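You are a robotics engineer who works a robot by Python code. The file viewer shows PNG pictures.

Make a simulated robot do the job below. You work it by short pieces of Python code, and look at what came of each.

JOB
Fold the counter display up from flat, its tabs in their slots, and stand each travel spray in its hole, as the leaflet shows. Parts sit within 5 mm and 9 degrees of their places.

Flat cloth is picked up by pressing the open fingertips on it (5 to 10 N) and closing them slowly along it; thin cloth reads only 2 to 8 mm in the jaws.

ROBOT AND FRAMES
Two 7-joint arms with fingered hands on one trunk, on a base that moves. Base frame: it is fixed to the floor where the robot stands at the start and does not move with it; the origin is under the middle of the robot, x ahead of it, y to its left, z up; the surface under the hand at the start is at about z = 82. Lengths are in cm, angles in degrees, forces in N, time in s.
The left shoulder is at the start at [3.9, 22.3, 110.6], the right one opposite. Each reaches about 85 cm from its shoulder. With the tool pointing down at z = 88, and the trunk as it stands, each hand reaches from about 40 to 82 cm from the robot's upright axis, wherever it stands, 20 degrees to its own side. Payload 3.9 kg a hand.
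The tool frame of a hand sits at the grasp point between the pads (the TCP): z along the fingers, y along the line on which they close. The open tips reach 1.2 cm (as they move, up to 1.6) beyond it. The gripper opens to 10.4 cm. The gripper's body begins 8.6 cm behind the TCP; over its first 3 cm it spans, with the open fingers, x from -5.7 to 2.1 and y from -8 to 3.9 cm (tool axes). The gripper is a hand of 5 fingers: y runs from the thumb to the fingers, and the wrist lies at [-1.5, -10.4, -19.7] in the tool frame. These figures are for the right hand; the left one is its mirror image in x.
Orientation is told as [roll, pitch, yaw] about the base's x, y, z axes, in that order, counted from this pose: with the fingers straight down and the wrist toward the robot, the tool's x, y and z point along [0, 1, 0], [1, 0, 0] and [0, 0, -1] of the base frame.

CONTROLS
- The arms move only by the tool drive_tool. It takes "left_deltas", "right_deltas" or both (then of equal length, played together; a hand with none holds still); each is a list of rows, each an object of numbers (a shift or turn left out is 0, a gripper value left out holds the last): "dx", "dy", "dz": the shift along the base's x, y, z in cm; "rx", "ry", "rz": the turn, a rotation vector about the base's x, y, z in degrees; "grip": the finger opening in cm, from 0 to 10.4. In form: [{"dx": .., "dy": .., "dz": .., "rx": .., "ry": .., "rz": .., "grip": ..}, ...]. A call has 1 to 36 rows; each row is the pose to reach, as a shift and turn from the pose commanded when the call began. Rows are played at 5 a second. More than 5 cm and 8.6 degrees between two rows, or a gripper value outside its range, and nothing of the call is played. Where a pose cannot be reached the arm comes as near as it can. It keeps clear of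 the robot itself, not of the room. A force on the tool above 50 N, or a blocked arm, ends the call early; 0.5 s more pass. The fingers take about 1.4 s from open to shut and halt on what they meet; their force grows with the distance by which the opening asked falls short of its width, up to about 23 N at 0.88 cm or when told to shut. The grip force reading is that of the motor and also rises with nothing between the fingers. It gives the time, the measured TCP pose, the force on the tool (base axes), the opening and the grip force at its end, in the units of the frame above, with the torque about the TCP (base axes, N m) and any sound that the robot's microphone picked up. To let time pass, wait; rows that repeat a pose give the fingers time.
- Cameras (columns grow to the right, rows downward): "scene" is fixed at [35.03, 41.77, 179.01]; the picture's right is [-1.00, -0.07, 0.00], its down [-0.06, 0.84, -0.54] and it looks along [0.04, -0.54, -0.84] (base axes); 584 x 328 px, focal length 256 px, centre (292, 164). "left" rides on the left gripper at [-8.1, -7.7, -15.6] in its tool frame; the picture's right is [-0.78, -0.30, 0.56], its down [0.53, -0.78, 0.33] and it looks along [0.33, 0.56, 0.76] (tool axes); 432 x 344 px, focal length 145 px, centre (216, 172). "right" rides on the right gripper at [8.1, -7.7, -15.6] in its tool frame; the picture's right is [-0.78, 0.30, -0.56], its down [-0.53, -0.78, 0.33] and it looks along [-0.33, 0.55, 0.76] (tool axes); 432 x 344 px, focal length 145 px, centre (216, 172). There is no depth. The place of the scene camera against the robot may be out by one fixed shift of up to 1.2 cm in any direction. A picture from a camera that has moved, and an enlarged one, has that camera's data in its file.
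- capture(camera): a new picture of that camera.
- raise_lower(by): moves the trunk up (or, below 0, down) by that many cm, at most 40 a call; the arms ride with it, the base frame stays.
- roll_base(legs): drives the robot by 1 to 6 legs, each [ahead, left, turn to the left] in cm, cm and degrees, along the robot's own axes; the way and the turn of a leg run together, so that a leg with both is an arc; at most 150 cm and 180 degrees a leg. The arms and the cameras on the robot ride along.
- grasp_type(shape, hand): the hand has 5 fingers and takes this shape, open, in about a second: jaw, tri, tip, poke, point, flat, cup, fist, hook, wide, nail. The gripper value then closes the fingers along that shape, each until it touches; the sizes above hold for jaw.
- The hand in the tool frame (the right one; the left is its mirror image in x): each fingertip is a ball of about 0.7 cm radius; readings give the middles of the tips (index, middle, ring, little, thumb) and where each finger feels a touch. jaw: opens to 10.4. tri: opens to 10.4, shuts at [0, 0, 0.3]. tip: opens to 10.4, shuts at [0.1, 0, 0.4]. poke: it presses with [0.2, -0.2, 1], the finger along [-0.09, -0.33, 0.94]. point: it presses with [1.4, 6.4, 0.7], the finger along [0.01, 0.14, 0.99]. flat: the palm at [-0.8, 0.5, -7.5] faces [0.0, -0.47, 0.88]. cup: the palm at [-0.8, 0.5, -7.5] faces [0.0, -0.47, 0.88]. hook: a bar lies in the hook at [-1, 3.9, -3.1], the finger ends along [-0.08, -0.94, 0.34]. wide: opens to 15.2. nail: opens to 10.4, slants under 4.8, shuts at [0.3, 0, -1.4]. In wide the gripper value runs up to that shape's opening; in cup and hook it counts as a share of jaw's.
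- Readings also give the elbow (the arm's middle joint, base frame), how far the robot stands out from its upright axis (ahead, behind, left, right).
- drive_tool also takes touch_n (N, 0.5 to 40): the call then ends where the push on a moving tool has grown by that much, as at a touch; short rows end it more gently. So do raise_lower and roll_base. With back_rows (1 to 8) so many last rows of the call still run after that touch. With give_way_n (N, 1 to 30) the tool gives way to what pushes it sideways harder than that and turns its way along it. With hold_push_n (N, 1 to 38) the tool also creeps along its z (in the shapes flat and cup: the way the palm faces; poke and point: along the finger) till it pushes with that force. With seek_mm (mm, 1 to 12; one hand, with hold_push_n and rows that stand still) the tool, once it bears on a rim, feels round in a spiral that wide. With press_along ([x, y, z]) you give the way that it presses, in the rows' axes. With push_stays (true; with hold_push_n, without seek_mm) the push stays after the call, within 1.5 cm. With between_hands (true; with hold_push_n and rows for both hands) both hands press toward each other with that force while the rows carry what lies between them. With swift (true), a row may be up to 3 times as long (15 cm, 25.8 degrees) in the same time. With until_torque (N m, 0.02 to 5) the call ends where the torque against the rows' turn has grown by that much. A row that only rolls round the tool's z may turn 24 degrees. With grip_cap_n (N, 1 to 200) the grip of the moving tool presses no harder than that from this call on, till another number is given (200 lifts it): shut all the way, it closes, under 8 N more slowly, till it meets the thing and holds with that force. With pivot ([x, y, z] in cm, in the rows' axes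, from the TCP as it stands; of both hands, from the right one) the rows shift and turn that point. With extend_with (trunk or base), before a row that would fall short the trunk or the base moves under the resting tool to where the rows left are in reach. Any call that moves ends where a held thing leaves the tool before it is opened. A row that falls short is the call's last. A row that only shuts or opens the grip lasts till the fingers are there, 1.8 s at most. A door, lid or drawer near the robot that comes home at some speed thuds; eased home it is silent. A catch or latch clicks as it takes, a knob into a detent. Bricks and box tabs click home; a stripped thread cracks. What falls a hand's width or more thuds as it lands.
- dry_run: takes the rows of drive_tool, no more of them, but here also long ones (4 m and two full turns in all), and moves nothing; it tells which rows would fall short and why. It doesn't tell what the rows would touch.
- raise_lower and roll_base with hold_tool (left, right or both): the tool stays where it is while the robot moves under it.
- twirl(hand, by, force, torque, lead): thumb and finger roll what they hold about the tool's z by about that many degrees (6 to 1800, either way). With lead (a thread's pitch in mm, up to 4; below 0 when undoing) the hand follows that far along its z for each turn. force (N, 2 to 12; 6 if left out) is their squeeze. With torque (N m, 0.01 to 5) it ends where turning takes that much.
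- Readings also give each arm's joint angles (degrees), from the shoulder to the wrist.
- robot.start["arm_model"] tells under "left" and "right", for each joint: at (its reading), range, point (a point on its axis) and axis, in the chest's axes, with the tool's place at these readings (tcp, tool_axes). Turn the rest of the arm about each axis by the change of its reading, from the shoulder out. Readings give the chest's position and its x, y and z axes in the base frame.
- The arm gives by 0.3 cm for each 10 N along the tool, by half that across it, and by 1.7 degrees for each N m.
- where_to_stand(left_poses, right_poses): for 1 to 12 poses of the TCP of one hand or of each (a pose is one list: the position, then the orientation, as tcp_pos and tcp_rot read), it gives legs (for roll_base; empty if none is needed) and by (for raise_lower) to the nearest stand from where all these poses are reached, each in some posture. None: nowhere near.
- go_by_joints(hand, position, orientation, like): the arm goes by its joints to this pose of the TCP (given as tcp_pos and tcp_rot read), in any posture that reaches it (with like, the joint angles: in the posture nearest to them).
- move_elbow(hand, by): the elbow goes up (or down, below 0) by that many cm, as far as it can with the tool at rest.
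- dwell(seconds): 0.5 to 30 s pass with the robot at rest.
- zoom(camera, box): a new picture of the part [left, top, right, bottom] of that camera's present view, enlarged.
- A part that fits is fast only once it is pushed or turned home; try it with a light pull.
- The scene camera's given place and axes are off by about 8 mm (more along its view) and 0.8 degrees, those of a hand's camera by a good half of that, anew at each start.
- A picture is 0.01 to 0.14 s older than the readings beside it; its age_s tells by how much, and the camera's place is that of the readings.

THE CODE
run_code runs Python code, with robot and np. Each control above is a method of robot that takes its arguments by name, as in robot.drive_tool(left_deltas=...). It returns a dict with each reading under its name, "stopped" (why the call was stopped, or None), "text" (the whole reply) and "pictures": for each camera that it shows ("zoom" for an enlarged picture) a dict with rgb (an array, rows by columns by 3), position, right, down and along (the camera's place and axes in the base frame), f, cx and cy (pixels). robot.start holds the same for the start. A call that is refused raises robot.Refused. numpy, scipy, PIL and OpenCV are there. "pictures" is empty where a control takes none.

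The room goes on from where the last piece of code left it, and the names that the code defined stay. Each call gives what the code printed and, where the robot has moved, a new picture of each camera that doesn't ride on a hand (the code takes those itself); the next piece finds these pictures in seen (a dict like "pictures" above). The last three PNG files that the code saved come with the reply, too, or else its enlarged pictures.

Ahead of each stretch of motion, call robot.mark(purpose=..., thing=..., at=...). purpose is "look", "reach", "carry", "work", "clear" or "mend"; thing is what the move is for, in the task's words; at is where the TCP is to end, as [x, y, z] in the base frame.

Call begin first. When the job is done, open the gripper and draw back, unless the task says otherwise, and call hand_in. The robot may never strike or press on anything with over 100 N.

Request:
begin()

```text
The code runs in /workdir/runs/start0.
t: 0.0
left_tcp_pos: [56.37, -2.27, 105.24]
left_tcp_rot: [0.0, 0.0, 0.0]
left_ft_force: [-0.4, -0.5, -1.0]
left_moment: [0.0, 0.0, -0.05]
left_width: 10.36
left_grip_force: 0.0
left_shape: jaw
left_fingertips: [[-0.55, 5.87, 0.28], [1.11, 5.88, 0.45], [2.81, 5.97, 0.06], [4.3, 5.71, -1.84], [-0.02, -5.92, 0.22]]
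left_joint angles: [88.4, 3.0, -51.5, 82.7, 38.0, -108.9, 54.3]
left_elbow: [36.34, 22.46, 107.45]
right_tcp_pos: [29.8, -40.64, 103.7]
right_tcp_rot: [0.2, 0.0, 0.1]
right_ft_force: [-0.2, -0.5, 0.6]
right_moment: [0.04, -0.01, 0.03]
right_width: 10.35
right_grip_force: 0.1
right_shape: jaw
right_fingertips: [[0.59, 5.86, 0.38], [-1.11, 5.9, 0.39], [-2.79, 5.92, 0.01], [-4.31, 5.68, -1.98], [-0.04, -5.87, 0.25]]
right_joint angles: [-11.4, 70.8, 64.4, 134.5, -91.9, 103.9, -152.4]
right_elbow: [2.13, -54.01, 101.54]
trunk travel left (down, up): [-22.5, 16.6]
robot x, y, heading: [-0.12, 0.15, -0.0]
stands out: [64.1, 40.5, 29.4, 61.0]
chest position: [0.06, -0.28, 110.89]
chest axes: [[0.9949, 0.0002, -0.1009], [0.0, 1.0, 0.0021], [0.1009, -0.0021, 0.9949]]
at 0 s; pictures: scene
```

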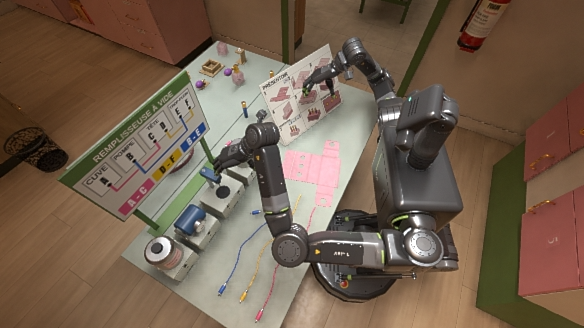

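```python
from PIL import Image
def save(p,name,scale=1):
    im=Image.fromarray(p['rgb'])
    if scale!=1: im=im.resize((int(im.width*scale),int(im.height*scale)),Image.LANCZOS)
    im.save(name)
r=robot.zoom(camera='scene',box=[255,40,350,150]); print(r['text']); 
pz=r['pictures']['zoom']; print(pz['rgb'].shape); save(pz,'leaf.png')
r=robot.zoom(camera='scene',box=[265,125,365,225]); save(r['pictures']['zoom'],'blank.png')
r=robot.zoom(camera='scene',box=[185,35,285,135]); save(r['pictures']['zoom'],'spr.png')
print(robot.start.keys())
```

```text
2.98 times; it has an f, cx and cy of its own
(328, 584, 3)
dict_keys(['stopped', 'text', 't', 'left_tcp_pos', 'left_tcp_rot', 'left_ft_force', 'left_moment', 'left_width', 'left_grip_force', 'left_shape', 'left_fingertips', 'left_joint angles', 'left_elbow', 'right_tcp_pos', 'right_tcp_rot', 'right_ft_force', 'right_moment', 'right_width', 'right_grip_force', 'right_shape', 'right_fingertips', 'right_joint angles', 'right_elbow', 'trunk travel left (down, up)', 'robot x, y, heading', 'stands out', 'chest position', 'chest axes', 'pictures', 'arm_model'])
at 0 s; pictures: leaf.png, blank.png, spr.png
```

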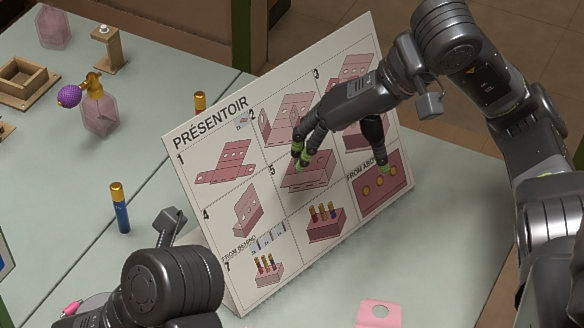

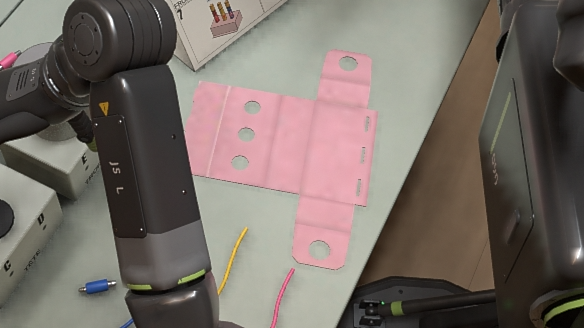

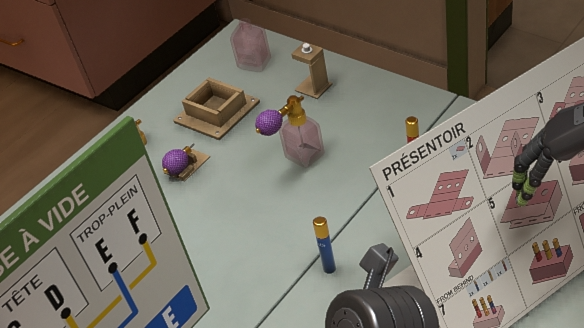

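```python
r=robot.capture(camera='left'); pl=r['pictures']['left']; save(pl,'l.png',2)
r=robot.capture(camera='right'); pr=r['pictures']['right']; save(pr,'r.png',2)
r=robot.capture(camera='scene'); ps=r['pictures']['scene']; save(ps,'s.png',2)
for p in (pl,pr,ps): print({k:v for k,v in p.items() if k!='rgb'})
print(robot.start['arm_model'])
```

```text
{'position': array([ 48.71, -10.36, 120.89]), 'right': array([-0.2975, -0.7757, -0.5565]), 'down': array([-0.7768,  0.5357, -0.3313]), 'along': array([ 0.5551,  0.3337, -0.7619]), 'f': 144.6, 'cx': 216.0, 'cy': 172.0, 'age_s': 0.073}
{'position': array([ 21.95, -32.64, 119.28]), 'right': array([ 0.2986, -0.7753,  0.5566]), 'down': array([-0.7765, -0.5364, -0.3307]), 'along': array([ 0.5549, -0.3334, -0.7622]), 'f': 144.6, 'cx': 216.0, 'cy': 172.0, 'age_s': 0.092}
{'position': array([ 35.03,  41.77, 179.01]), 'right': array([-0.9975, -0.0704,  0.    ]), 'down': array([-0.0592,  0.8386, -0.5415]), 'along': array([ 0.0381, -0.5402, -0.8407]), 'f': 256.3, 'cx': 292.0, 'cy': 164.0, 'age_s': 0.073}
{'left': {'at': [88.4, 3.04, -51.46, 82.73, 38.0, -108.93, 54.33], 'range': [[-66.0, 170.0], [-23.0, 147.0], [-147.0, 147.0], [2.0, 144.0], [-164.0, 164.0], [-115.0, 115.0], [-172.0, 172.0]], 'point': [[3.91, 15.59, 0.02], [3.91, 22.54, 0.01], [13.72, 23.06, -0.26], [36.73, 22.71, 0.36], [40.48, 15.59, 6.1], [44.26, -0.18, 18.75], [48.0, -0.19, 14.71]], 'axis': [[-0.0002, -1.0, 0.0021], [0.0272, 0.0021, 0.9996], [-0.9982, -0.0527, 0.0273], [0.0116, -0.6239, -0.7814], [-0.184, 0.7668, -0.6149], [-0.596, -0.5845, -0.5505], [-0.6796, 0.0021, 0.7336]], 'slides': [False, False, False, False, False, False, False], 'tcp': [56.65, -1.73, 0.18], 'tool_axes': [[0.0002, 1.0, -0.0027], [0.9949, 0.0001, 0.1013], [0.1013, -0.0027, -0.9949]]}, 'right':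 {'at': [-11.41, 70.84, 64.4, 134.5, -91.94, 103.93, -152.38], 'range': [[-66.0, 170.0], [-23.0, 147.0], [-147.0, 147.0], [2.0, 144.0], [-164.0, 164.0], [-115.0, 115.0], [-172.0, 172.0]], 'point': [[3.9, -15.12, 0.09], [3.9, -22.07, 0.1], [3.26, -31.36, -3.04], [2.96, -53.63, -8.87], [8.22, -51.01, -0.93], [17.82, -41.71, 14.69], [21.56, -41.72, 10.66]], 'axis': [[-0.0002, -1.0, 0.0021], [-0.9804, 0.0006, 0.197], [-0.0648, -0.9453, -0.3198], [-0.8038, -0.1404, 0.578], [0.4672, 0.4524, 0.7596], [-0.3407, 0.8849, -0.3175], [0.6794, -0.0017, -0.7338]], 'slides': [False, False, False, False, False, False, False], 'tcp': [30.21, -40.25, -3.88], 'tool_axes': [[-0.0006, 1.0, -0.0029], [0.9949, 0.0009, 0.101], [0.101, -0.0028, -0.9949]]}}
at 0 s; pictures: l.png, r.png, s.png
```

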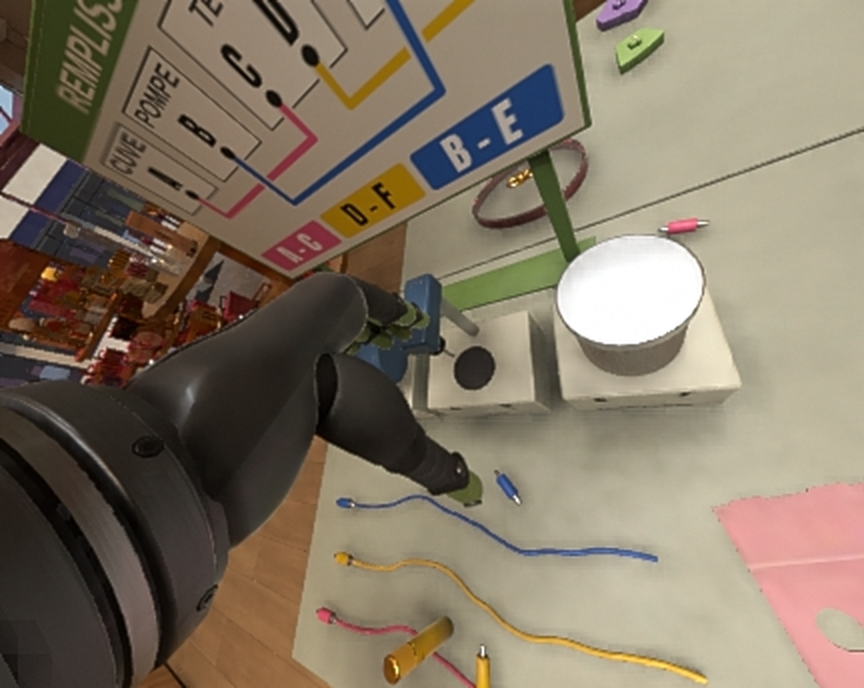

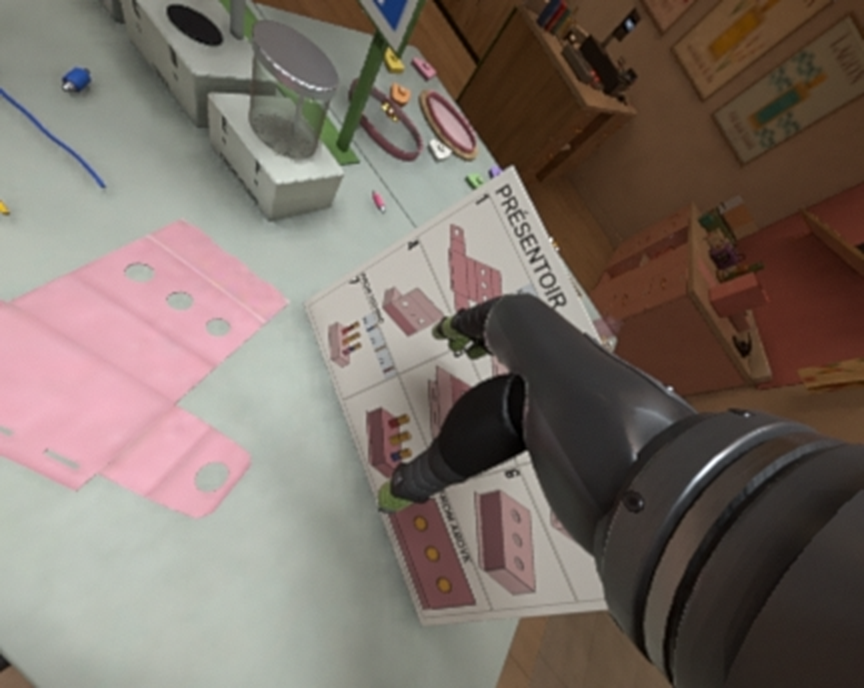

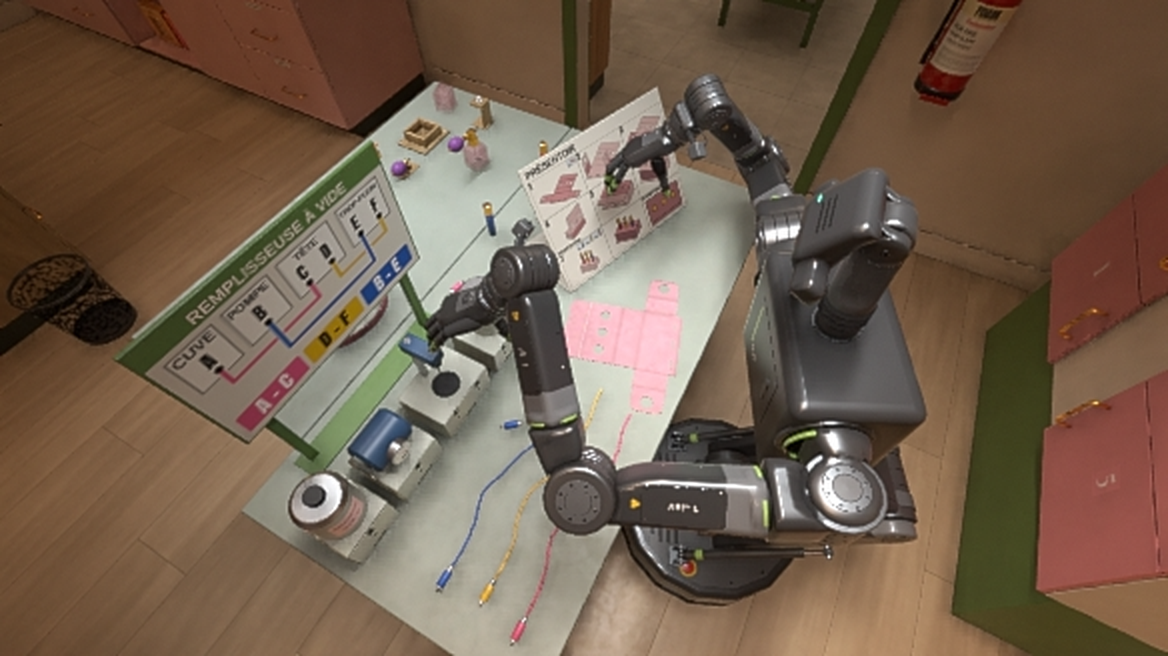

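```python
def zm(cam,box,name,scale=1):
    r=robot.zoom(camera=cam,box=box); p=r['pictures']['zoom']; save(p,name,scale); return p
zm('scene',[255,65,320,120],'a.png',2)
zm('scene',[270,95,335,150],'b.png',2)
zm('scene',[290,45,355,115],'c.png',2)
```

```text
at 0 s; pictures: a.png, b.png, c.png
```

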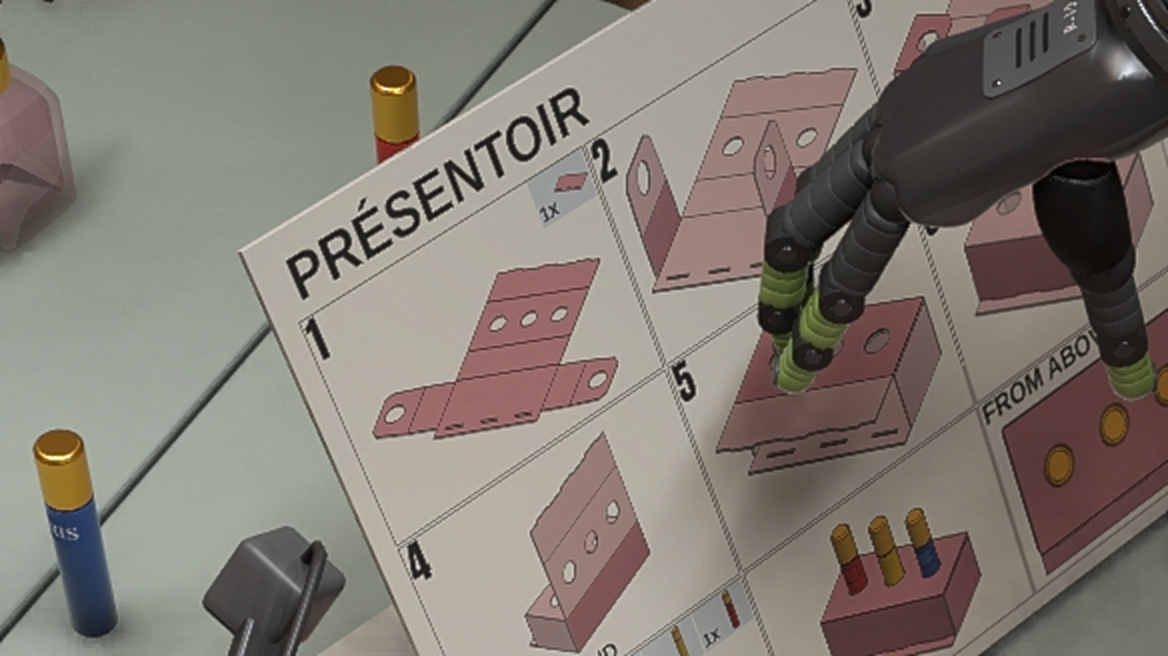

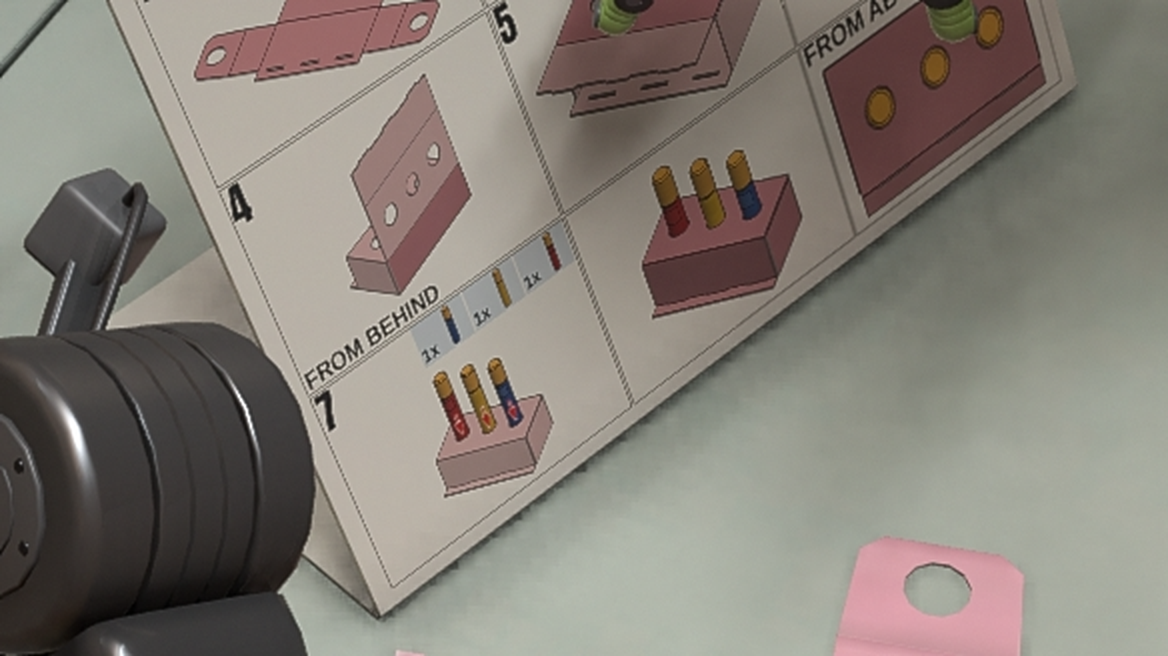

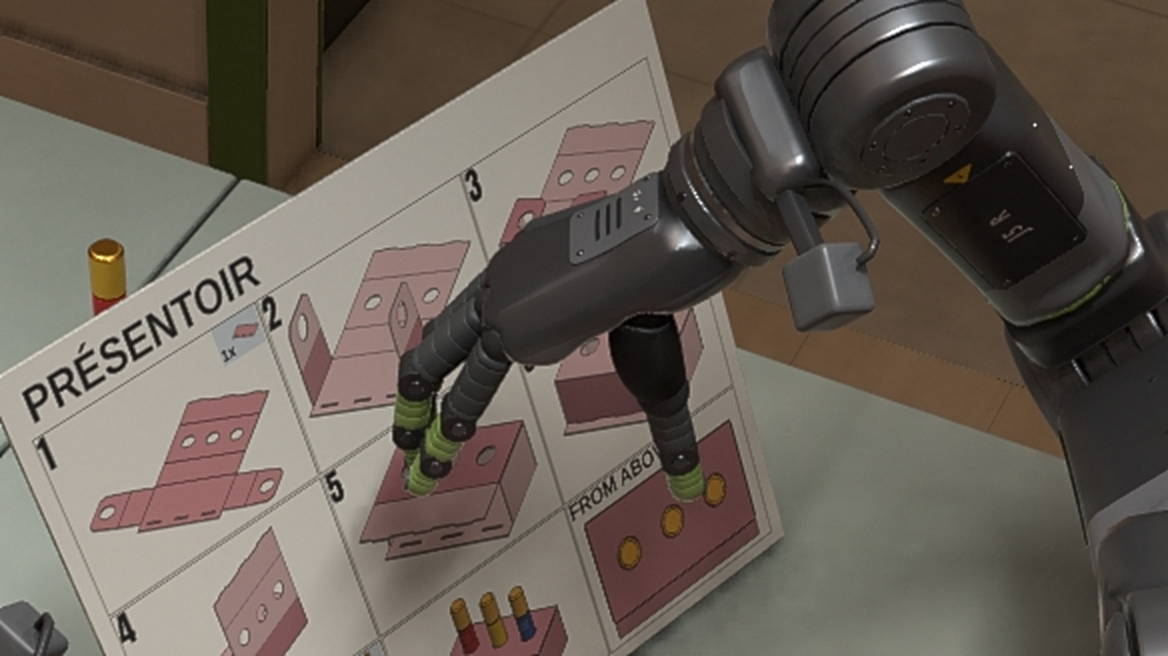

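```python
def ray(p,u,v):
    d=p['along']+p['right']*(u-p['cx'])/p['f']+p['down']*(v-p['cy'])/p['f']; return d/np.linalg.norm(d)
def bp(p,u,v,z=82.0):
    d=ray(p,u,v); t=(z-p['position'][2])/d[2]; return p['position']+t*d
def proj(p,X):
    d=np.asarray(X,float)-p['position']; z=d@p['along']
    return np.array([p['cx']+p['f']*(d@p['right'])/z, p['cy']+p['f']*(d@p['down'])/z])
pb=zm('scene',[275,135,350,212],'a.png',2)
print({k:v for k,v in pb.items() if k!='rgb'})
prb=zm('right',[0,100,160,270],'b.png',2)
print({k:v for k,v in prb.items() if k!='rgb'},prb['rgb'].shape)
plb=zm('left',[170,260,290,344],'c.png',2)
```

```text
{'position': array([ 35.03,  41.77, 179.01]), 'right': array([-0.9975, -0.0704,  0.    ]), 'down': array([-0.0592,  0.8386, -0.5415]), 'along': array([ 0.0381, -0.5402, -0.8407]), 'f': 1091.8, 'cx': 204.7, 'cy': 123.5, 'age_s': 0.073}
{'position': array([ 21.95, -32.64, 119.28]), 'right': array([ 0.2986, -0.7753,  0.5566]), 'down': array([-0.7765, -0.5364, -0.3307]), 'along': array([ 0.5549, -0.3334, -0.7622]), 'f': 292.6, 'cx': 437.1, 'cy': 145.7, 'age_s': 0.092} (344, 432, 3)
at 0 s; pictures: a.png, b.png, c.png
```

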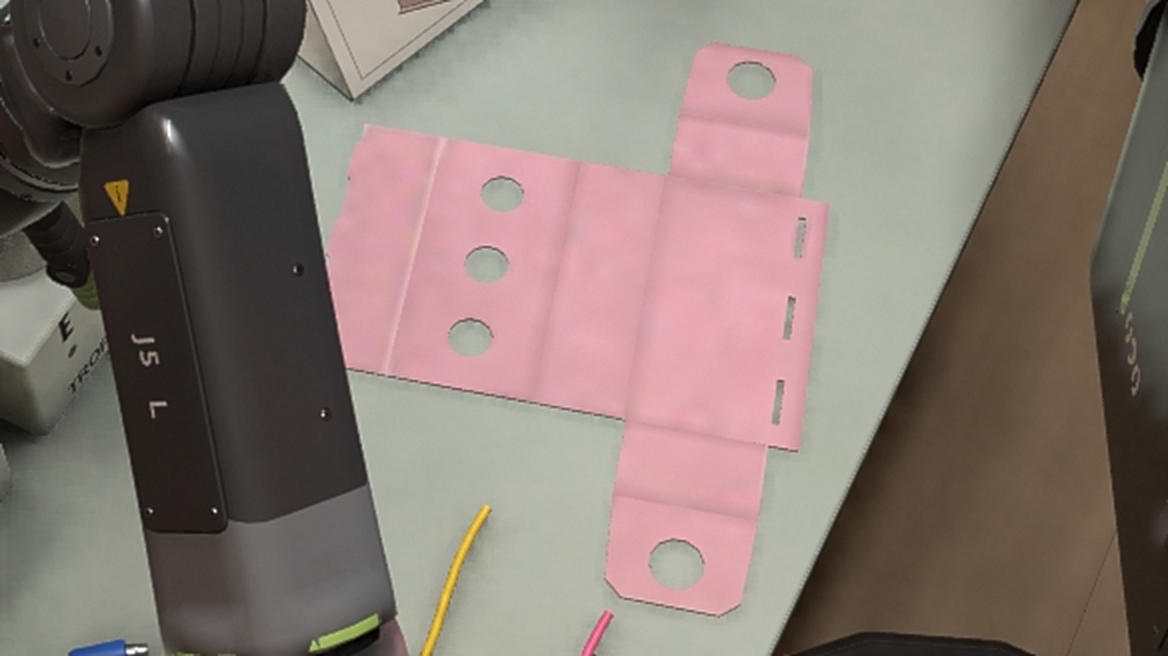

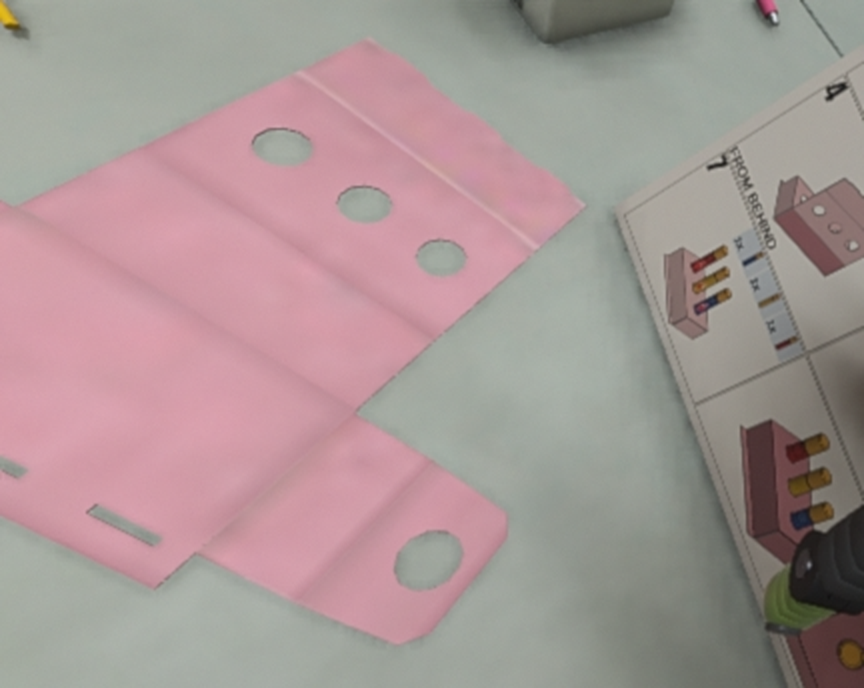

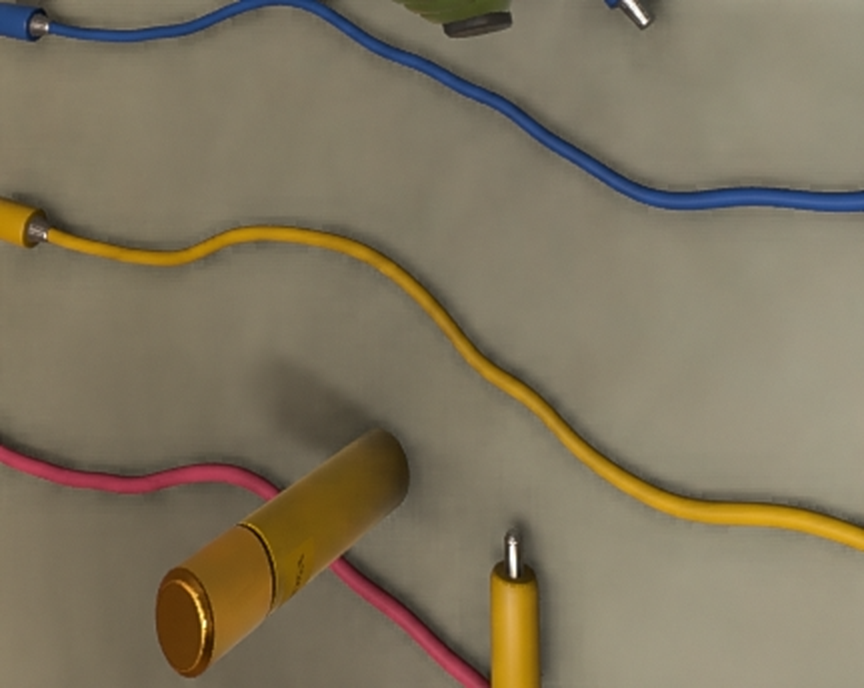

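```python
np.set_printoptions(precision=2,suppress=True,linewidth=160)
def tri(obs):
    A=np.zeros((3,3)); b=np.zeros(3)
    for p,u,v in obs:
        d=ray(p,u,v); M=np.eye(3)-np.outer(d,d); A+=M; b+=M@p['position']
    X=np.linalg.solve(A,b)
    return X,[np.linalg.norm(np.cross(X-p['position'],ray(p,u,v))) for p,u,v in obs]
S={'baseFR':(829,204),'baseFL':(799,451),'wingR_f':(802,197),'baseBR':(669,177),'baseBL':(625,420),'wingL_f':(767,445),
'wRcr_f':(808,135),'wRcr_b':(680,116),'wRend_b':(708,43),'wRend_f':(802,57),'holeR':(751,80),'holeL':(677,564),
'wLcr_f':(757,519),'wLcr_b':(613,496),'wLend_f':(722,616),'wLend_b':(622,598),
'backtop_R':(580,162),'backtop_L':(535,402),'topfront_R':(445,139),'topfront_L':(387,376),'end_R':(365,125),
'h_R':(502,193),'h_M':(487,264),'h_L':(470,338),'slotR':(800,238),'slotM':(790,318),'slotL':(778,402)}
Rr={'baseFR':(158,588),'wingR_f':(197,553),'baseBR':(356,412),'wRcr_f':(296,598),'wRcr_b':(432,460),'holeR':(428,560),'backtop_R':(440,337),'backtop_L':(145,148),'topfront_R':(537,247),'topfront_L':(299,73),'end_R':(586,205),'h_R':(441,257),'h_M':(364,203),'h_L':(282,146),'slotR':(124,525),'end_L':(370,39)}
for k,(u,v) in S.items():
    s=f"{k:12s} {bp(pb,u/2,v/2,82)}"
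    if k in Rr:
        u2,v2=Rr[k]; s+=f"  R:{bp(prb,u2/2,v2/2,82)} tri:{tri([(pb,u/2,v/2),(prb,u2/2,v2/2)])}"
    print(s)
print(bp(prb,370/2,39/2))
```

```text
baseFR       [ 17.22 -24.88  82.  ]  R:[ 17.23 -24.69  82.  ] tri:(array([ 17.25, -24.73,  82.21]), [np.float64(0.0008285759677343866), np.float64(0.0008285759677292484)])
baseFL       [19.2  -9.87 82.  ]
wingR_f      [ 18.65 -25.23  82.  ]  R:[ 18.65 -24.87  82.  ] tri:(array([ 18.7 , -24.95,  82.4 ]), [np.float64(0.016326236763200205), np.float64(0.016326236763197173)])
baseBR       [ 25.77 -26.03  82.  ]  R:[ 25.63 -25.81  82.  ] tri:(array([ 25.7 , -25.86,  82.21]), [np.float64(0.0947680659574543), np.float64(0.0947680659574532)])
baseBL       [ 27.88 -11.01  82.  ]
wingL_f      [ 20.79 -10.09  82.  ]
wRcr_f       [ 18.21 -29.36  82.  ]  R:[ 18.26 -28.84  82.  ] tri:(array([ 18.32, -28.9 ,  82.63]), [np.float64(0.0025279690127425264), np.float64(0.002527969012741217)])
wRcr_b       [ 25.19 -30.16  82.  ]  R:[ 25.03 -29.78  82.  ] tri:(array([ 25.11, -29.84,  82.38]), [np.float64(0.12018358221821573), np.float64(0.12018358221821676)])
wRend_b      [ 23.64 -35.36  82.  ]
wRend_f      [ 18.39 -34.73  82.  ]
holeR        [ 21.26 -32.92  82.  ]  R:[ 21.14 -32.32  82.  ] tri:(array([ 21.26, -32.34,  82.73]), [np.float64(0.10817432485766411), np.float64(0.10817432485766355)])
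holeL        [25.24 -3.3  82.  ]
wLcr_f       [21.35 -5.97 82.  ]
wLcr_b       [28.4  -6.73 82.  ]
wLend_f      [23.09 -0.75 82.  ]
wLend_b      [27.86 -1.34 82.  ]
backtop_R    [ 30.59 -26.68  82.  ]  R:[ 30.42 -26.43  82.  ] tri:(array([ 30.49, -26.49,  82.2 ]), [np.float64(0.11655332010836135), np.float64(0.11655332010837609)])
backtop_L    [ 32.44 -11.72  82.  ]  R:[ 32.07 -11.92  82.  ] tri:(array([ 32.29, -11.81,  81.75]), [np.float64(0.15218085214694216), np.float64(0.15218085214694152)])
topfront_R   [ 37.98 -27.7   82.  ]  R:[ 37.52 -27.21  82.  ] tri:(array([ 37.71, -27.35,  82.23]), [np.float64(0.2957924588099717), np.float64(0.295792458809965)])
topfront_L   [ 40.01 -12.69  82.  ]  R:[ 39.28 -12.87  82.  ] tri:(array([ 39.75, -12.75,  81.64]), [np.float64(0.30338702183223465), np.float64(0.3033870218322275)])
end_R        [ 42.41 -28.33  82.  ]  R:[ 41.68 -27.82  82.  ] tri:(array([ 42.06, -27.99,  82.07]), [np.float64(0.4124252941554532), np.float64(0.412425294155439)])
h_R          [ 34.71 -24.36  82.  ]  R:[ 34.2  -23.86  82.  ] tri:(array([ 34.42, -24.01,  82.28]), [np.float64(0.3152658335768839), np.float64(0.3152658335768764)])
h_M          [ 35.28 -19.79  82.  ]  R:[ 34.77 -19.45  82.  ] tri:(array([ 35.01, -19.57,  82.14]), [np.float64(0.2896069114072909), np.float64(0.28960691140729994)])
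h_L          [ 35.92 -15.23  82.  ]  R:[ 35.31 -15.12  82.  ] tri:(array([ 35.64, -15.15,  81.92]), [np.float64(0.30178627637513855), np.float64(0.30178627637513733)])
slotR        [ 18.82 -22.59  82.  ]  R:[ 18.75 -22.29  82.  ] tri:(array([ 18.83, -22.38,  82.31]), [np.float64(0.046689974079820694), np.float64(0.046689974079819986)])
slotM        [ 19.47 -17.59  82.  ]
slotL        [ 20.19 -12.58  82.  ]
[ 43.4  -13.44  82.  ]
at 0 s; pictures: none, as the robot has not moved
```

```python
pa=zm('scene',[315,136,350,164],'a.png',2)
pb2=zm('scene',[308,182,343,210],'b.png',2)
pc=zm('right',[30,205,135,270],'c.png',2)
for q in (pa,pb2,pc): print(q['f'],q['cx'],q['cy'])
```

```text
3002.3 -182.4 328.0
3002.3 -100.4 -210.9
595.0 765.3 -97.5
at 0 s; pictures: a.png, b.png, c.png
```

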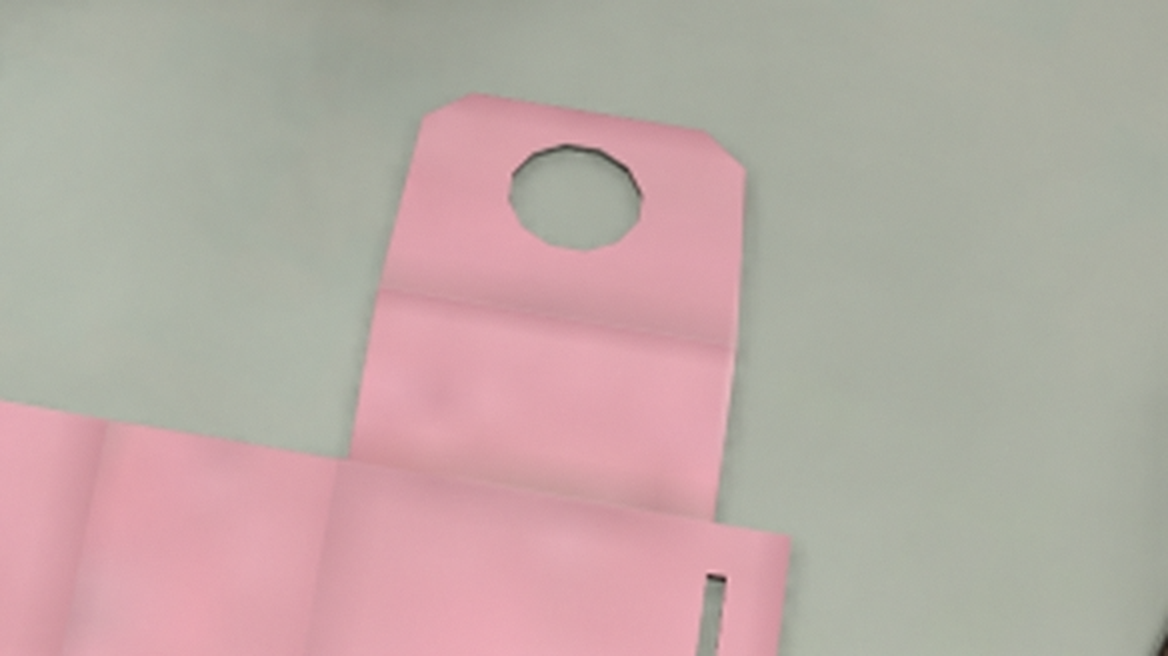

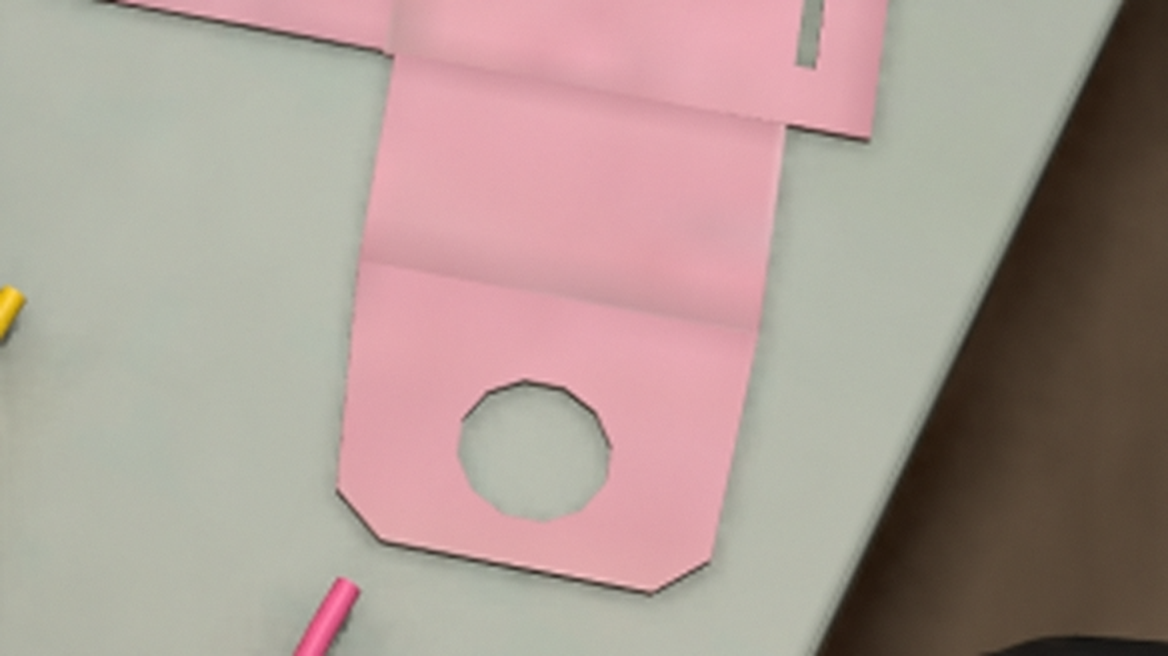

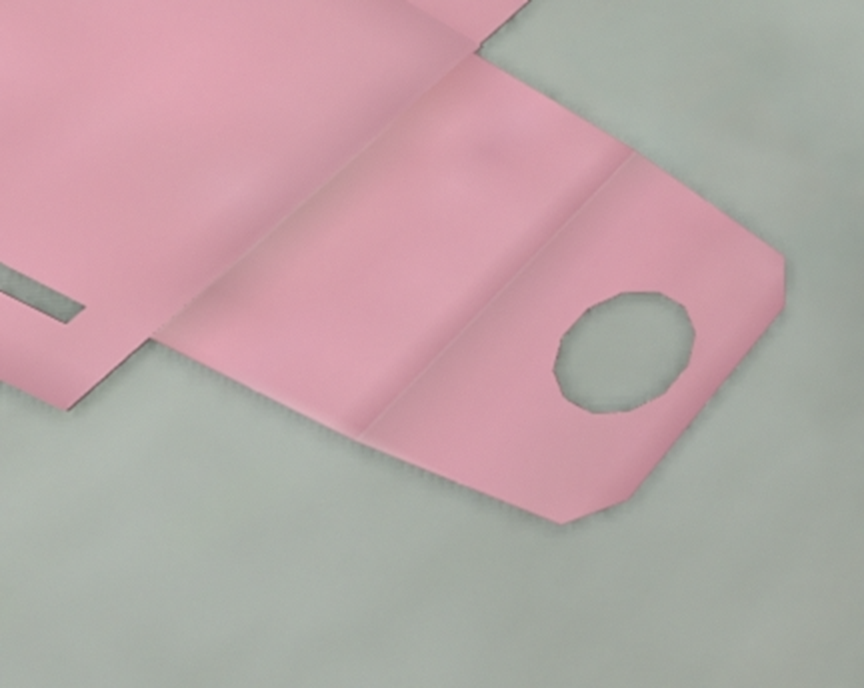

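```python
pd_=zm('left',[345,230,432,344],'a.png',2)
pe=zm('right',[60,100,155,175],'b.png',2)
pf=zm('scene',[278,145,313,185],'c.png',2)
for q in (pd_,pe,pf): print(q['f'],q['cx'],q['cy'])
```

```text
436.4 -219.8 -175.0
657.6 709.4 328.9
2101.6 263.3 155.8
at 0 s; pictures: a.png, b.png, c.png
```

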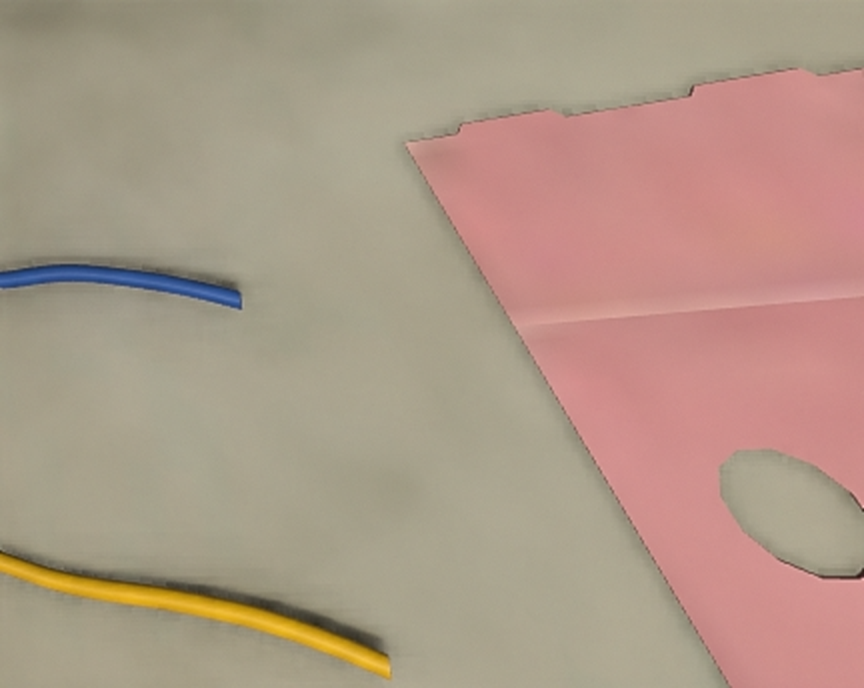

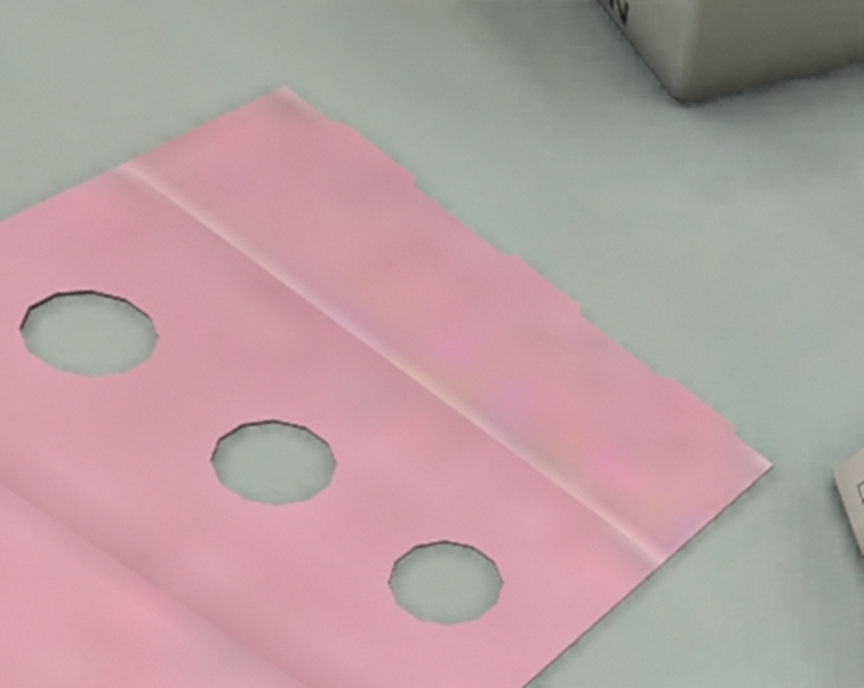

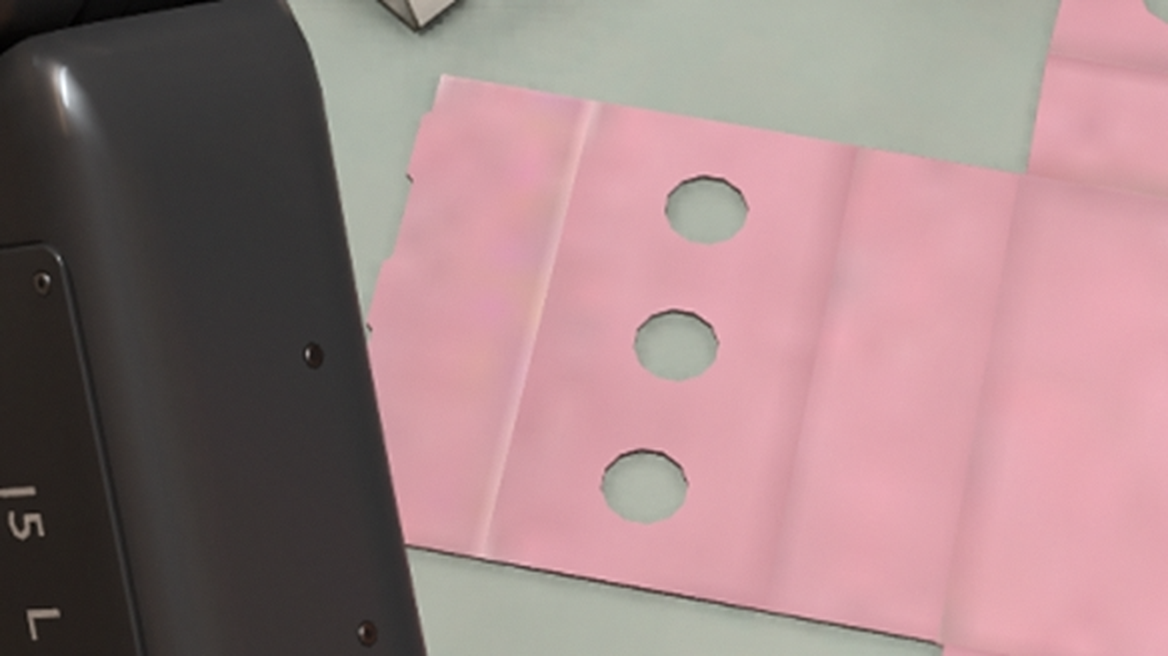

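```python
from scipy.optimize import least_squares
from scipy.spatial.transform import Rotation as Rot
obs=[]
def add(p,cam,d):
    for k,(u,v) in d.items(): obs.append((p,cam,k,u/2,v/2))
add(pa,0,dict(Rrb=(349,459),Rrf=(716,521),FR=(791,535),Rcb=(380,289),Rcf=(737,345),Rhb=(423,117),Reb=(474,93),Ref=(706,130),Rhf=(746,168),Rh=(576,197),btR=(106,420)))
add(pb2,0,dict(Lrb=(394,55),Lrf=(786,124),FL=(871,138),Lcb=(361,258),Lcf=(759,329),Lhb=(337,488),Leb=(382,539),Lef=(652,591),Lhf=(711,559),Lh=(535,450)))
add(pc,2,dict(Rrb=(474,52),Rrf=(151,338),FR=(69,407),Rcb=(636,151),Rcf=(357,439),Rhb=(786,259),Reb=(785,306),Ref=(629,498),Rhf=(562,524),Rh=(625,352)))
add(pd_,1,dict(eL=(405,143),tfL=(522,331)))
add(pe,2,dict(eL=(286,86),tfL=(117,167),eR=(773,464),tfR=(662,565),hL=(89,333),hM=(273,462),hR=(445,582)))
add(pf,0,dict(eR=(442,75),tfR=(601,101),btR=(857,147),tfL=(489,555),btL=(770,609),hR=(706,209),hM=(676,344),hL=(644,486)))
add(prb,2,dict(btR=(440,337),btL=(145,148)))
names='x y z yaw W D a w hw lf ch tp hh hb lt hf hu hv aR1 aR2 aL1 aL2 a1 a2 a3'.split()
x0=np.array([26.7,-18.4,82.1,-7.7,15,8.6,0.1,7.0,4.3,5.3,0.8,0.2,2.9,4.6,7.4,4.4,3.7,4.5,3,3,3,3,0,0,0.])
def model(P):
    g=dict(zip(names,P)); G=type('G',(),g); pts={}
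    r=np.radians
    for s,n,a1,a2 in((-1,'R',G.aR1,G.aR2),(1,'L',G.aL1,G.aL2)):
        o=np.array([0,s*G.W/2,0]); d1=np.array([0,s*np.cos(r(a1)),np.sin(r(a1))]); d2=np.array([0,s*np.cos(r(a1+a2)),np.sin(r(a1+a2))]); U=np.array([1.,0,0])
        ub=-G.a; uf=-G.a-G.w; c=o+d1*G.hw
        pts[n+'rb']=o+U*ub; pts[n+'rf']=o+U*uf; pts[n+'cb']=c+U*ub; pts[n+'cf']=c+U*uf
        pts[n+'hb']=c+U*(ub-G.tp)+d2*(G.lf-G.ch); pts[n+'hf']=c+U*(uf+G.tp)+d2*(G.lf-G.ch)
        pts[n+'eb']=c+U*(ub-G.tp-G.ch)+d2*G.lf; pts[n+'ef']=c+U*(uf+G.tp+G.ch)+d2*G.lf
        pts[n+'h']=c+U*(ub+uf)/2+d2*G.hh
        pts['F'+n]=o-U*G.D
        e1=np.array([np.cos(r(G.a1)),0,np.sin(r(G.a1))]); e2=np.array([np.cos(r(G.a1+G.a2)),0,np.sin(r(G.a1+G.a2))]); e3=np.array([np.cos(r(G.a1+G.a2+G.a3)),0,np.sin(r(G.a1+G.a2+G.a3))])
        pts['B'+n]=o; pts['bt'+n]=o+e1*G.hb; pts['tf'+n]=pts['bt'+n]+e2*G.lt; pts['e'+n]=pts['tf'+n]+e3*G.hf
        pts['h'+n]=e1*G.hb+e2*G.hu+np.array([0,s*G.hv,0])
    pts['hM']=e1*G.hb+e2*G.hu
    Rz=Rot.from_euler('z',G.yaw,degrees=True).as_matrix()
    return {k:Rz@v+np.array([G.x,G.y,G.z]) for k,v in pts.items()}
def corr(p,e):
    q=dict(p); Rm=Rot.from_rotvec(np.radians(e[3:])).as_matrix()
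    q['position']=p['position']+e[:3]
    for k in('right','down','along'): q[k]=Rm@p[k]
    return q
def res(X):
    P=X[:len(names)]; E=X[len(names):].reshape(3,6); m=model(P); out=[]
    for p,c,k,u,v in obs:
        out+=list((proj(corr(p,E[c]),m[k])-[u,v])/0.8)
    sig=np.array([[.7]*3+[.5]*3,[.3]*3+[.3]*3,[.3]*3+[.3]*3])
    out+=list((E/sig).ravel()); out.append((P[2]-82.1)/0.5)
    return np.array(out)
sol=least_squares(res,np.r_[x0,np.zeros(18)],loss='soft_l1')
cov=np.linalg.inv(sol.jac.T@sol.jac); sd=np.sqrt(np.diag(cov))
for n,v,s in zip(names,sol.x,sd): print(n,round(v,2),'+-',round(s,2))
print(sol.x[len(names):].reshape(3,6)); print(np.sqrt(np.mean(res(sol.x)**2)))
m0=model(sol.x[:len(names)])
for k,v in m0.items(): print(k,v)
E0=sol.x[len(names):].reshape(3,6)
```

```text
x 25.61 +- 37575.66
y -17.89 +- 5039.21
z 81.75 +- 0.48
yaw -7.64 +- 0.25
W 15.03 +- 0.13
D 7.39 +- 37912.06
a -1.22 +- 37912.06
w 7.12 +- 0.07
hw 4.29 +- 0.05
lf 5.28 +- 0.06
ch 0.86 +- 0.02
tp 0.32 +- 0.02
hh 3.04 +- 0.05
hb 6.0 +- 37911.56
lt 7.3 +- 0.08
hf 4.55 +- 0.05
hu 3.7 +- 0.05
hv 4.52 +- 0.05
aR1 -0.68 +- 0.93
aR2 0.12 +- 1.55
aL1 2.23 +- 1.38
aL2 -2.39 +- 2.46
a1 0.29 +- 1860.32
a2 1.07 +- 1860.25
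a3 -2.76 +- 1.43
[[-0.49 -0.37 -0.73  0.25 -0.21  0.09]
 [ 0.05  0.42 -0.07  0.2  -0.06 -0.14]
 [ 0.02 -0.23  0.52  0.5  -0.24 -0.08]]
0.9658393127703834
Rrb [ 25.82 -25.5   81.75]
Rrf [ 18.77 -24.55  81.75]
Rcb [ 25.25 -29.75  81.7 ]
Rcf [ 18.2 -28.8  81.7]
Rhb [ 24.34 -34.09  81.66]
Rhf [ 17.93 -33.23  81.66]
Reb [ 23.38 -34.83  81.65]
Ref [ 18.67 -34.19  81.65]
Rh [ 21.32 -32.28  81.67]
FR [ 17.29 -24.35  81.75]
BR [ 24.61 -25.33  81.75]
btR [ 30.55 -26.13  81.78]
tfR [ 37.79 -27.1   81.96]
eR [ 42.3  -27.71  81.85]
hR [ 34.62 -23.65  81.87]
Lrb [ 27.82 -10.6   81.75]
Lrf [20.76 -9.66 81.75]
Lcb [28.39 -6.35 81.92]
Lcf [21.33 -5.41 81.92]
Lhb [28.66 -1.93 81.91]
Lhf [22.24 -1.07 81.91]
Leb [27.92 -0.96 81.9 ]
Lef [23.21 -0.33 81.9 ]
Lh [25.26 -2.87 81.91]
FL [19.28 -9.46 81.75]
BL [ 26.61 -10.44  81.75]
btL [ 32.55 -11.24  81.78]
tfL [ 39.78 -12.21  81.96]
eL [ 44.3  -12.81  81.85]
hL [ 35.82 -14.7   81.87]
hM [ 35.22 -19.17  81.87]
at 0 s; pictures: none, as the robot has not moved
```

```python
cs=lambda p: corr(p,E0[0]); cl=lambda p: corr(p,E0[1]); cr=lambda p: corr(p,E0[2])
ZT=81.7
P=cs(ps)
print('table edge',[bp(P,u/2,v/2,ZT) for u,v in [(757,235),(700,365),(660,445),(562,655)]])
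print('table edge zoom',[bp(cs(pb),u/2,v/2,ZT) for u,v in [(1078,0),(930,320),(778,650)]])
print('table far',[bp(P,u/2,v/2,ZT) for u,v in [(744,186),(582,127),(436,82),(243,512)]])
print('leaflet base',[bp(P,u/2,v/2,ZT) for u,v in [(570,291),(687,206)]])
print('leaflet top',tri([(P,520/2,171/2),(cr(pr),513/2,167/2)]))
print('cabinet floor',[bp(P,u/2,v/2,0) for u,v in [(953,610),(987,325),(1050,640)]])
print('wall floor',[bp(P,u/2,v/2,0) for u,v in [(820,195),(1030,270)]])
pz1=zm('scene',[230,60,290,125],'a.png',2)
print('yellow base',bp(cl(plb),378/2,468/2,ZT))
for h in (8,9,10,11): print(h,bp(cl(plb),182/2,622/2,ZT+h))
pz2=zm('scene',[380,100,584,328],'b.png',2)
pz3=zm('scene',[190,120,300,240],'c.png',2)
print(robot.start['stands out'])
```

```text
table edge [array([ -2.19, -50.87,  81.7 ]), array([ 13.98, -12.44,  81.7 ]), array([22.62,  5.9 , 81.7 ]), array([38.4 , 41.65, 81.7 ])]
table edge zoom [array([  2.88, -39.2 ,  81.7 ]), array([ 12.38, -17.49,  81.7 ]), array([20.49,  1.1 , 81.7 ])]
table far [array([ -0.62, -68.63,  81.7 ]), array([ 45.07, -90.94,  81.7 ]), array([  93.8 , -110.72,   81.7 ]), array([98.51, 23.95, 81.7 ])]
leaflet base [array([ 43.37, -30.1 ,  81.7 ]), array([ 15.05, -59.96,  81.7 ])]
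leaflet top (array([ 53.47, -39.17, 108.57]), [np.float64(0.12307855267377309), np.float64(0.12307855267378372)])
cabinet floor [array([-76.05,  21.77,   0.  ]), array([-122.36,  -85.09,    0.  ]), array([-102.2 ,   27.72,    0.  ])]
wall floor [array([ -67.09, -157.78,    0.  ]), array([-151.39, -116.18,    0.  ])]
yellow base [41.17 19.26 81.7 ]
8 [40.67 21.2  89.7 ]
9 [40.93 20.2  90.7 ]
10 [41.19 19.2  91.7 ]
11 [41.45 18.2  92.7 ]
[64.1, 40.5, 29.4, 61.0]
at 0 s; pictures: a.png, b.png, c.png
```

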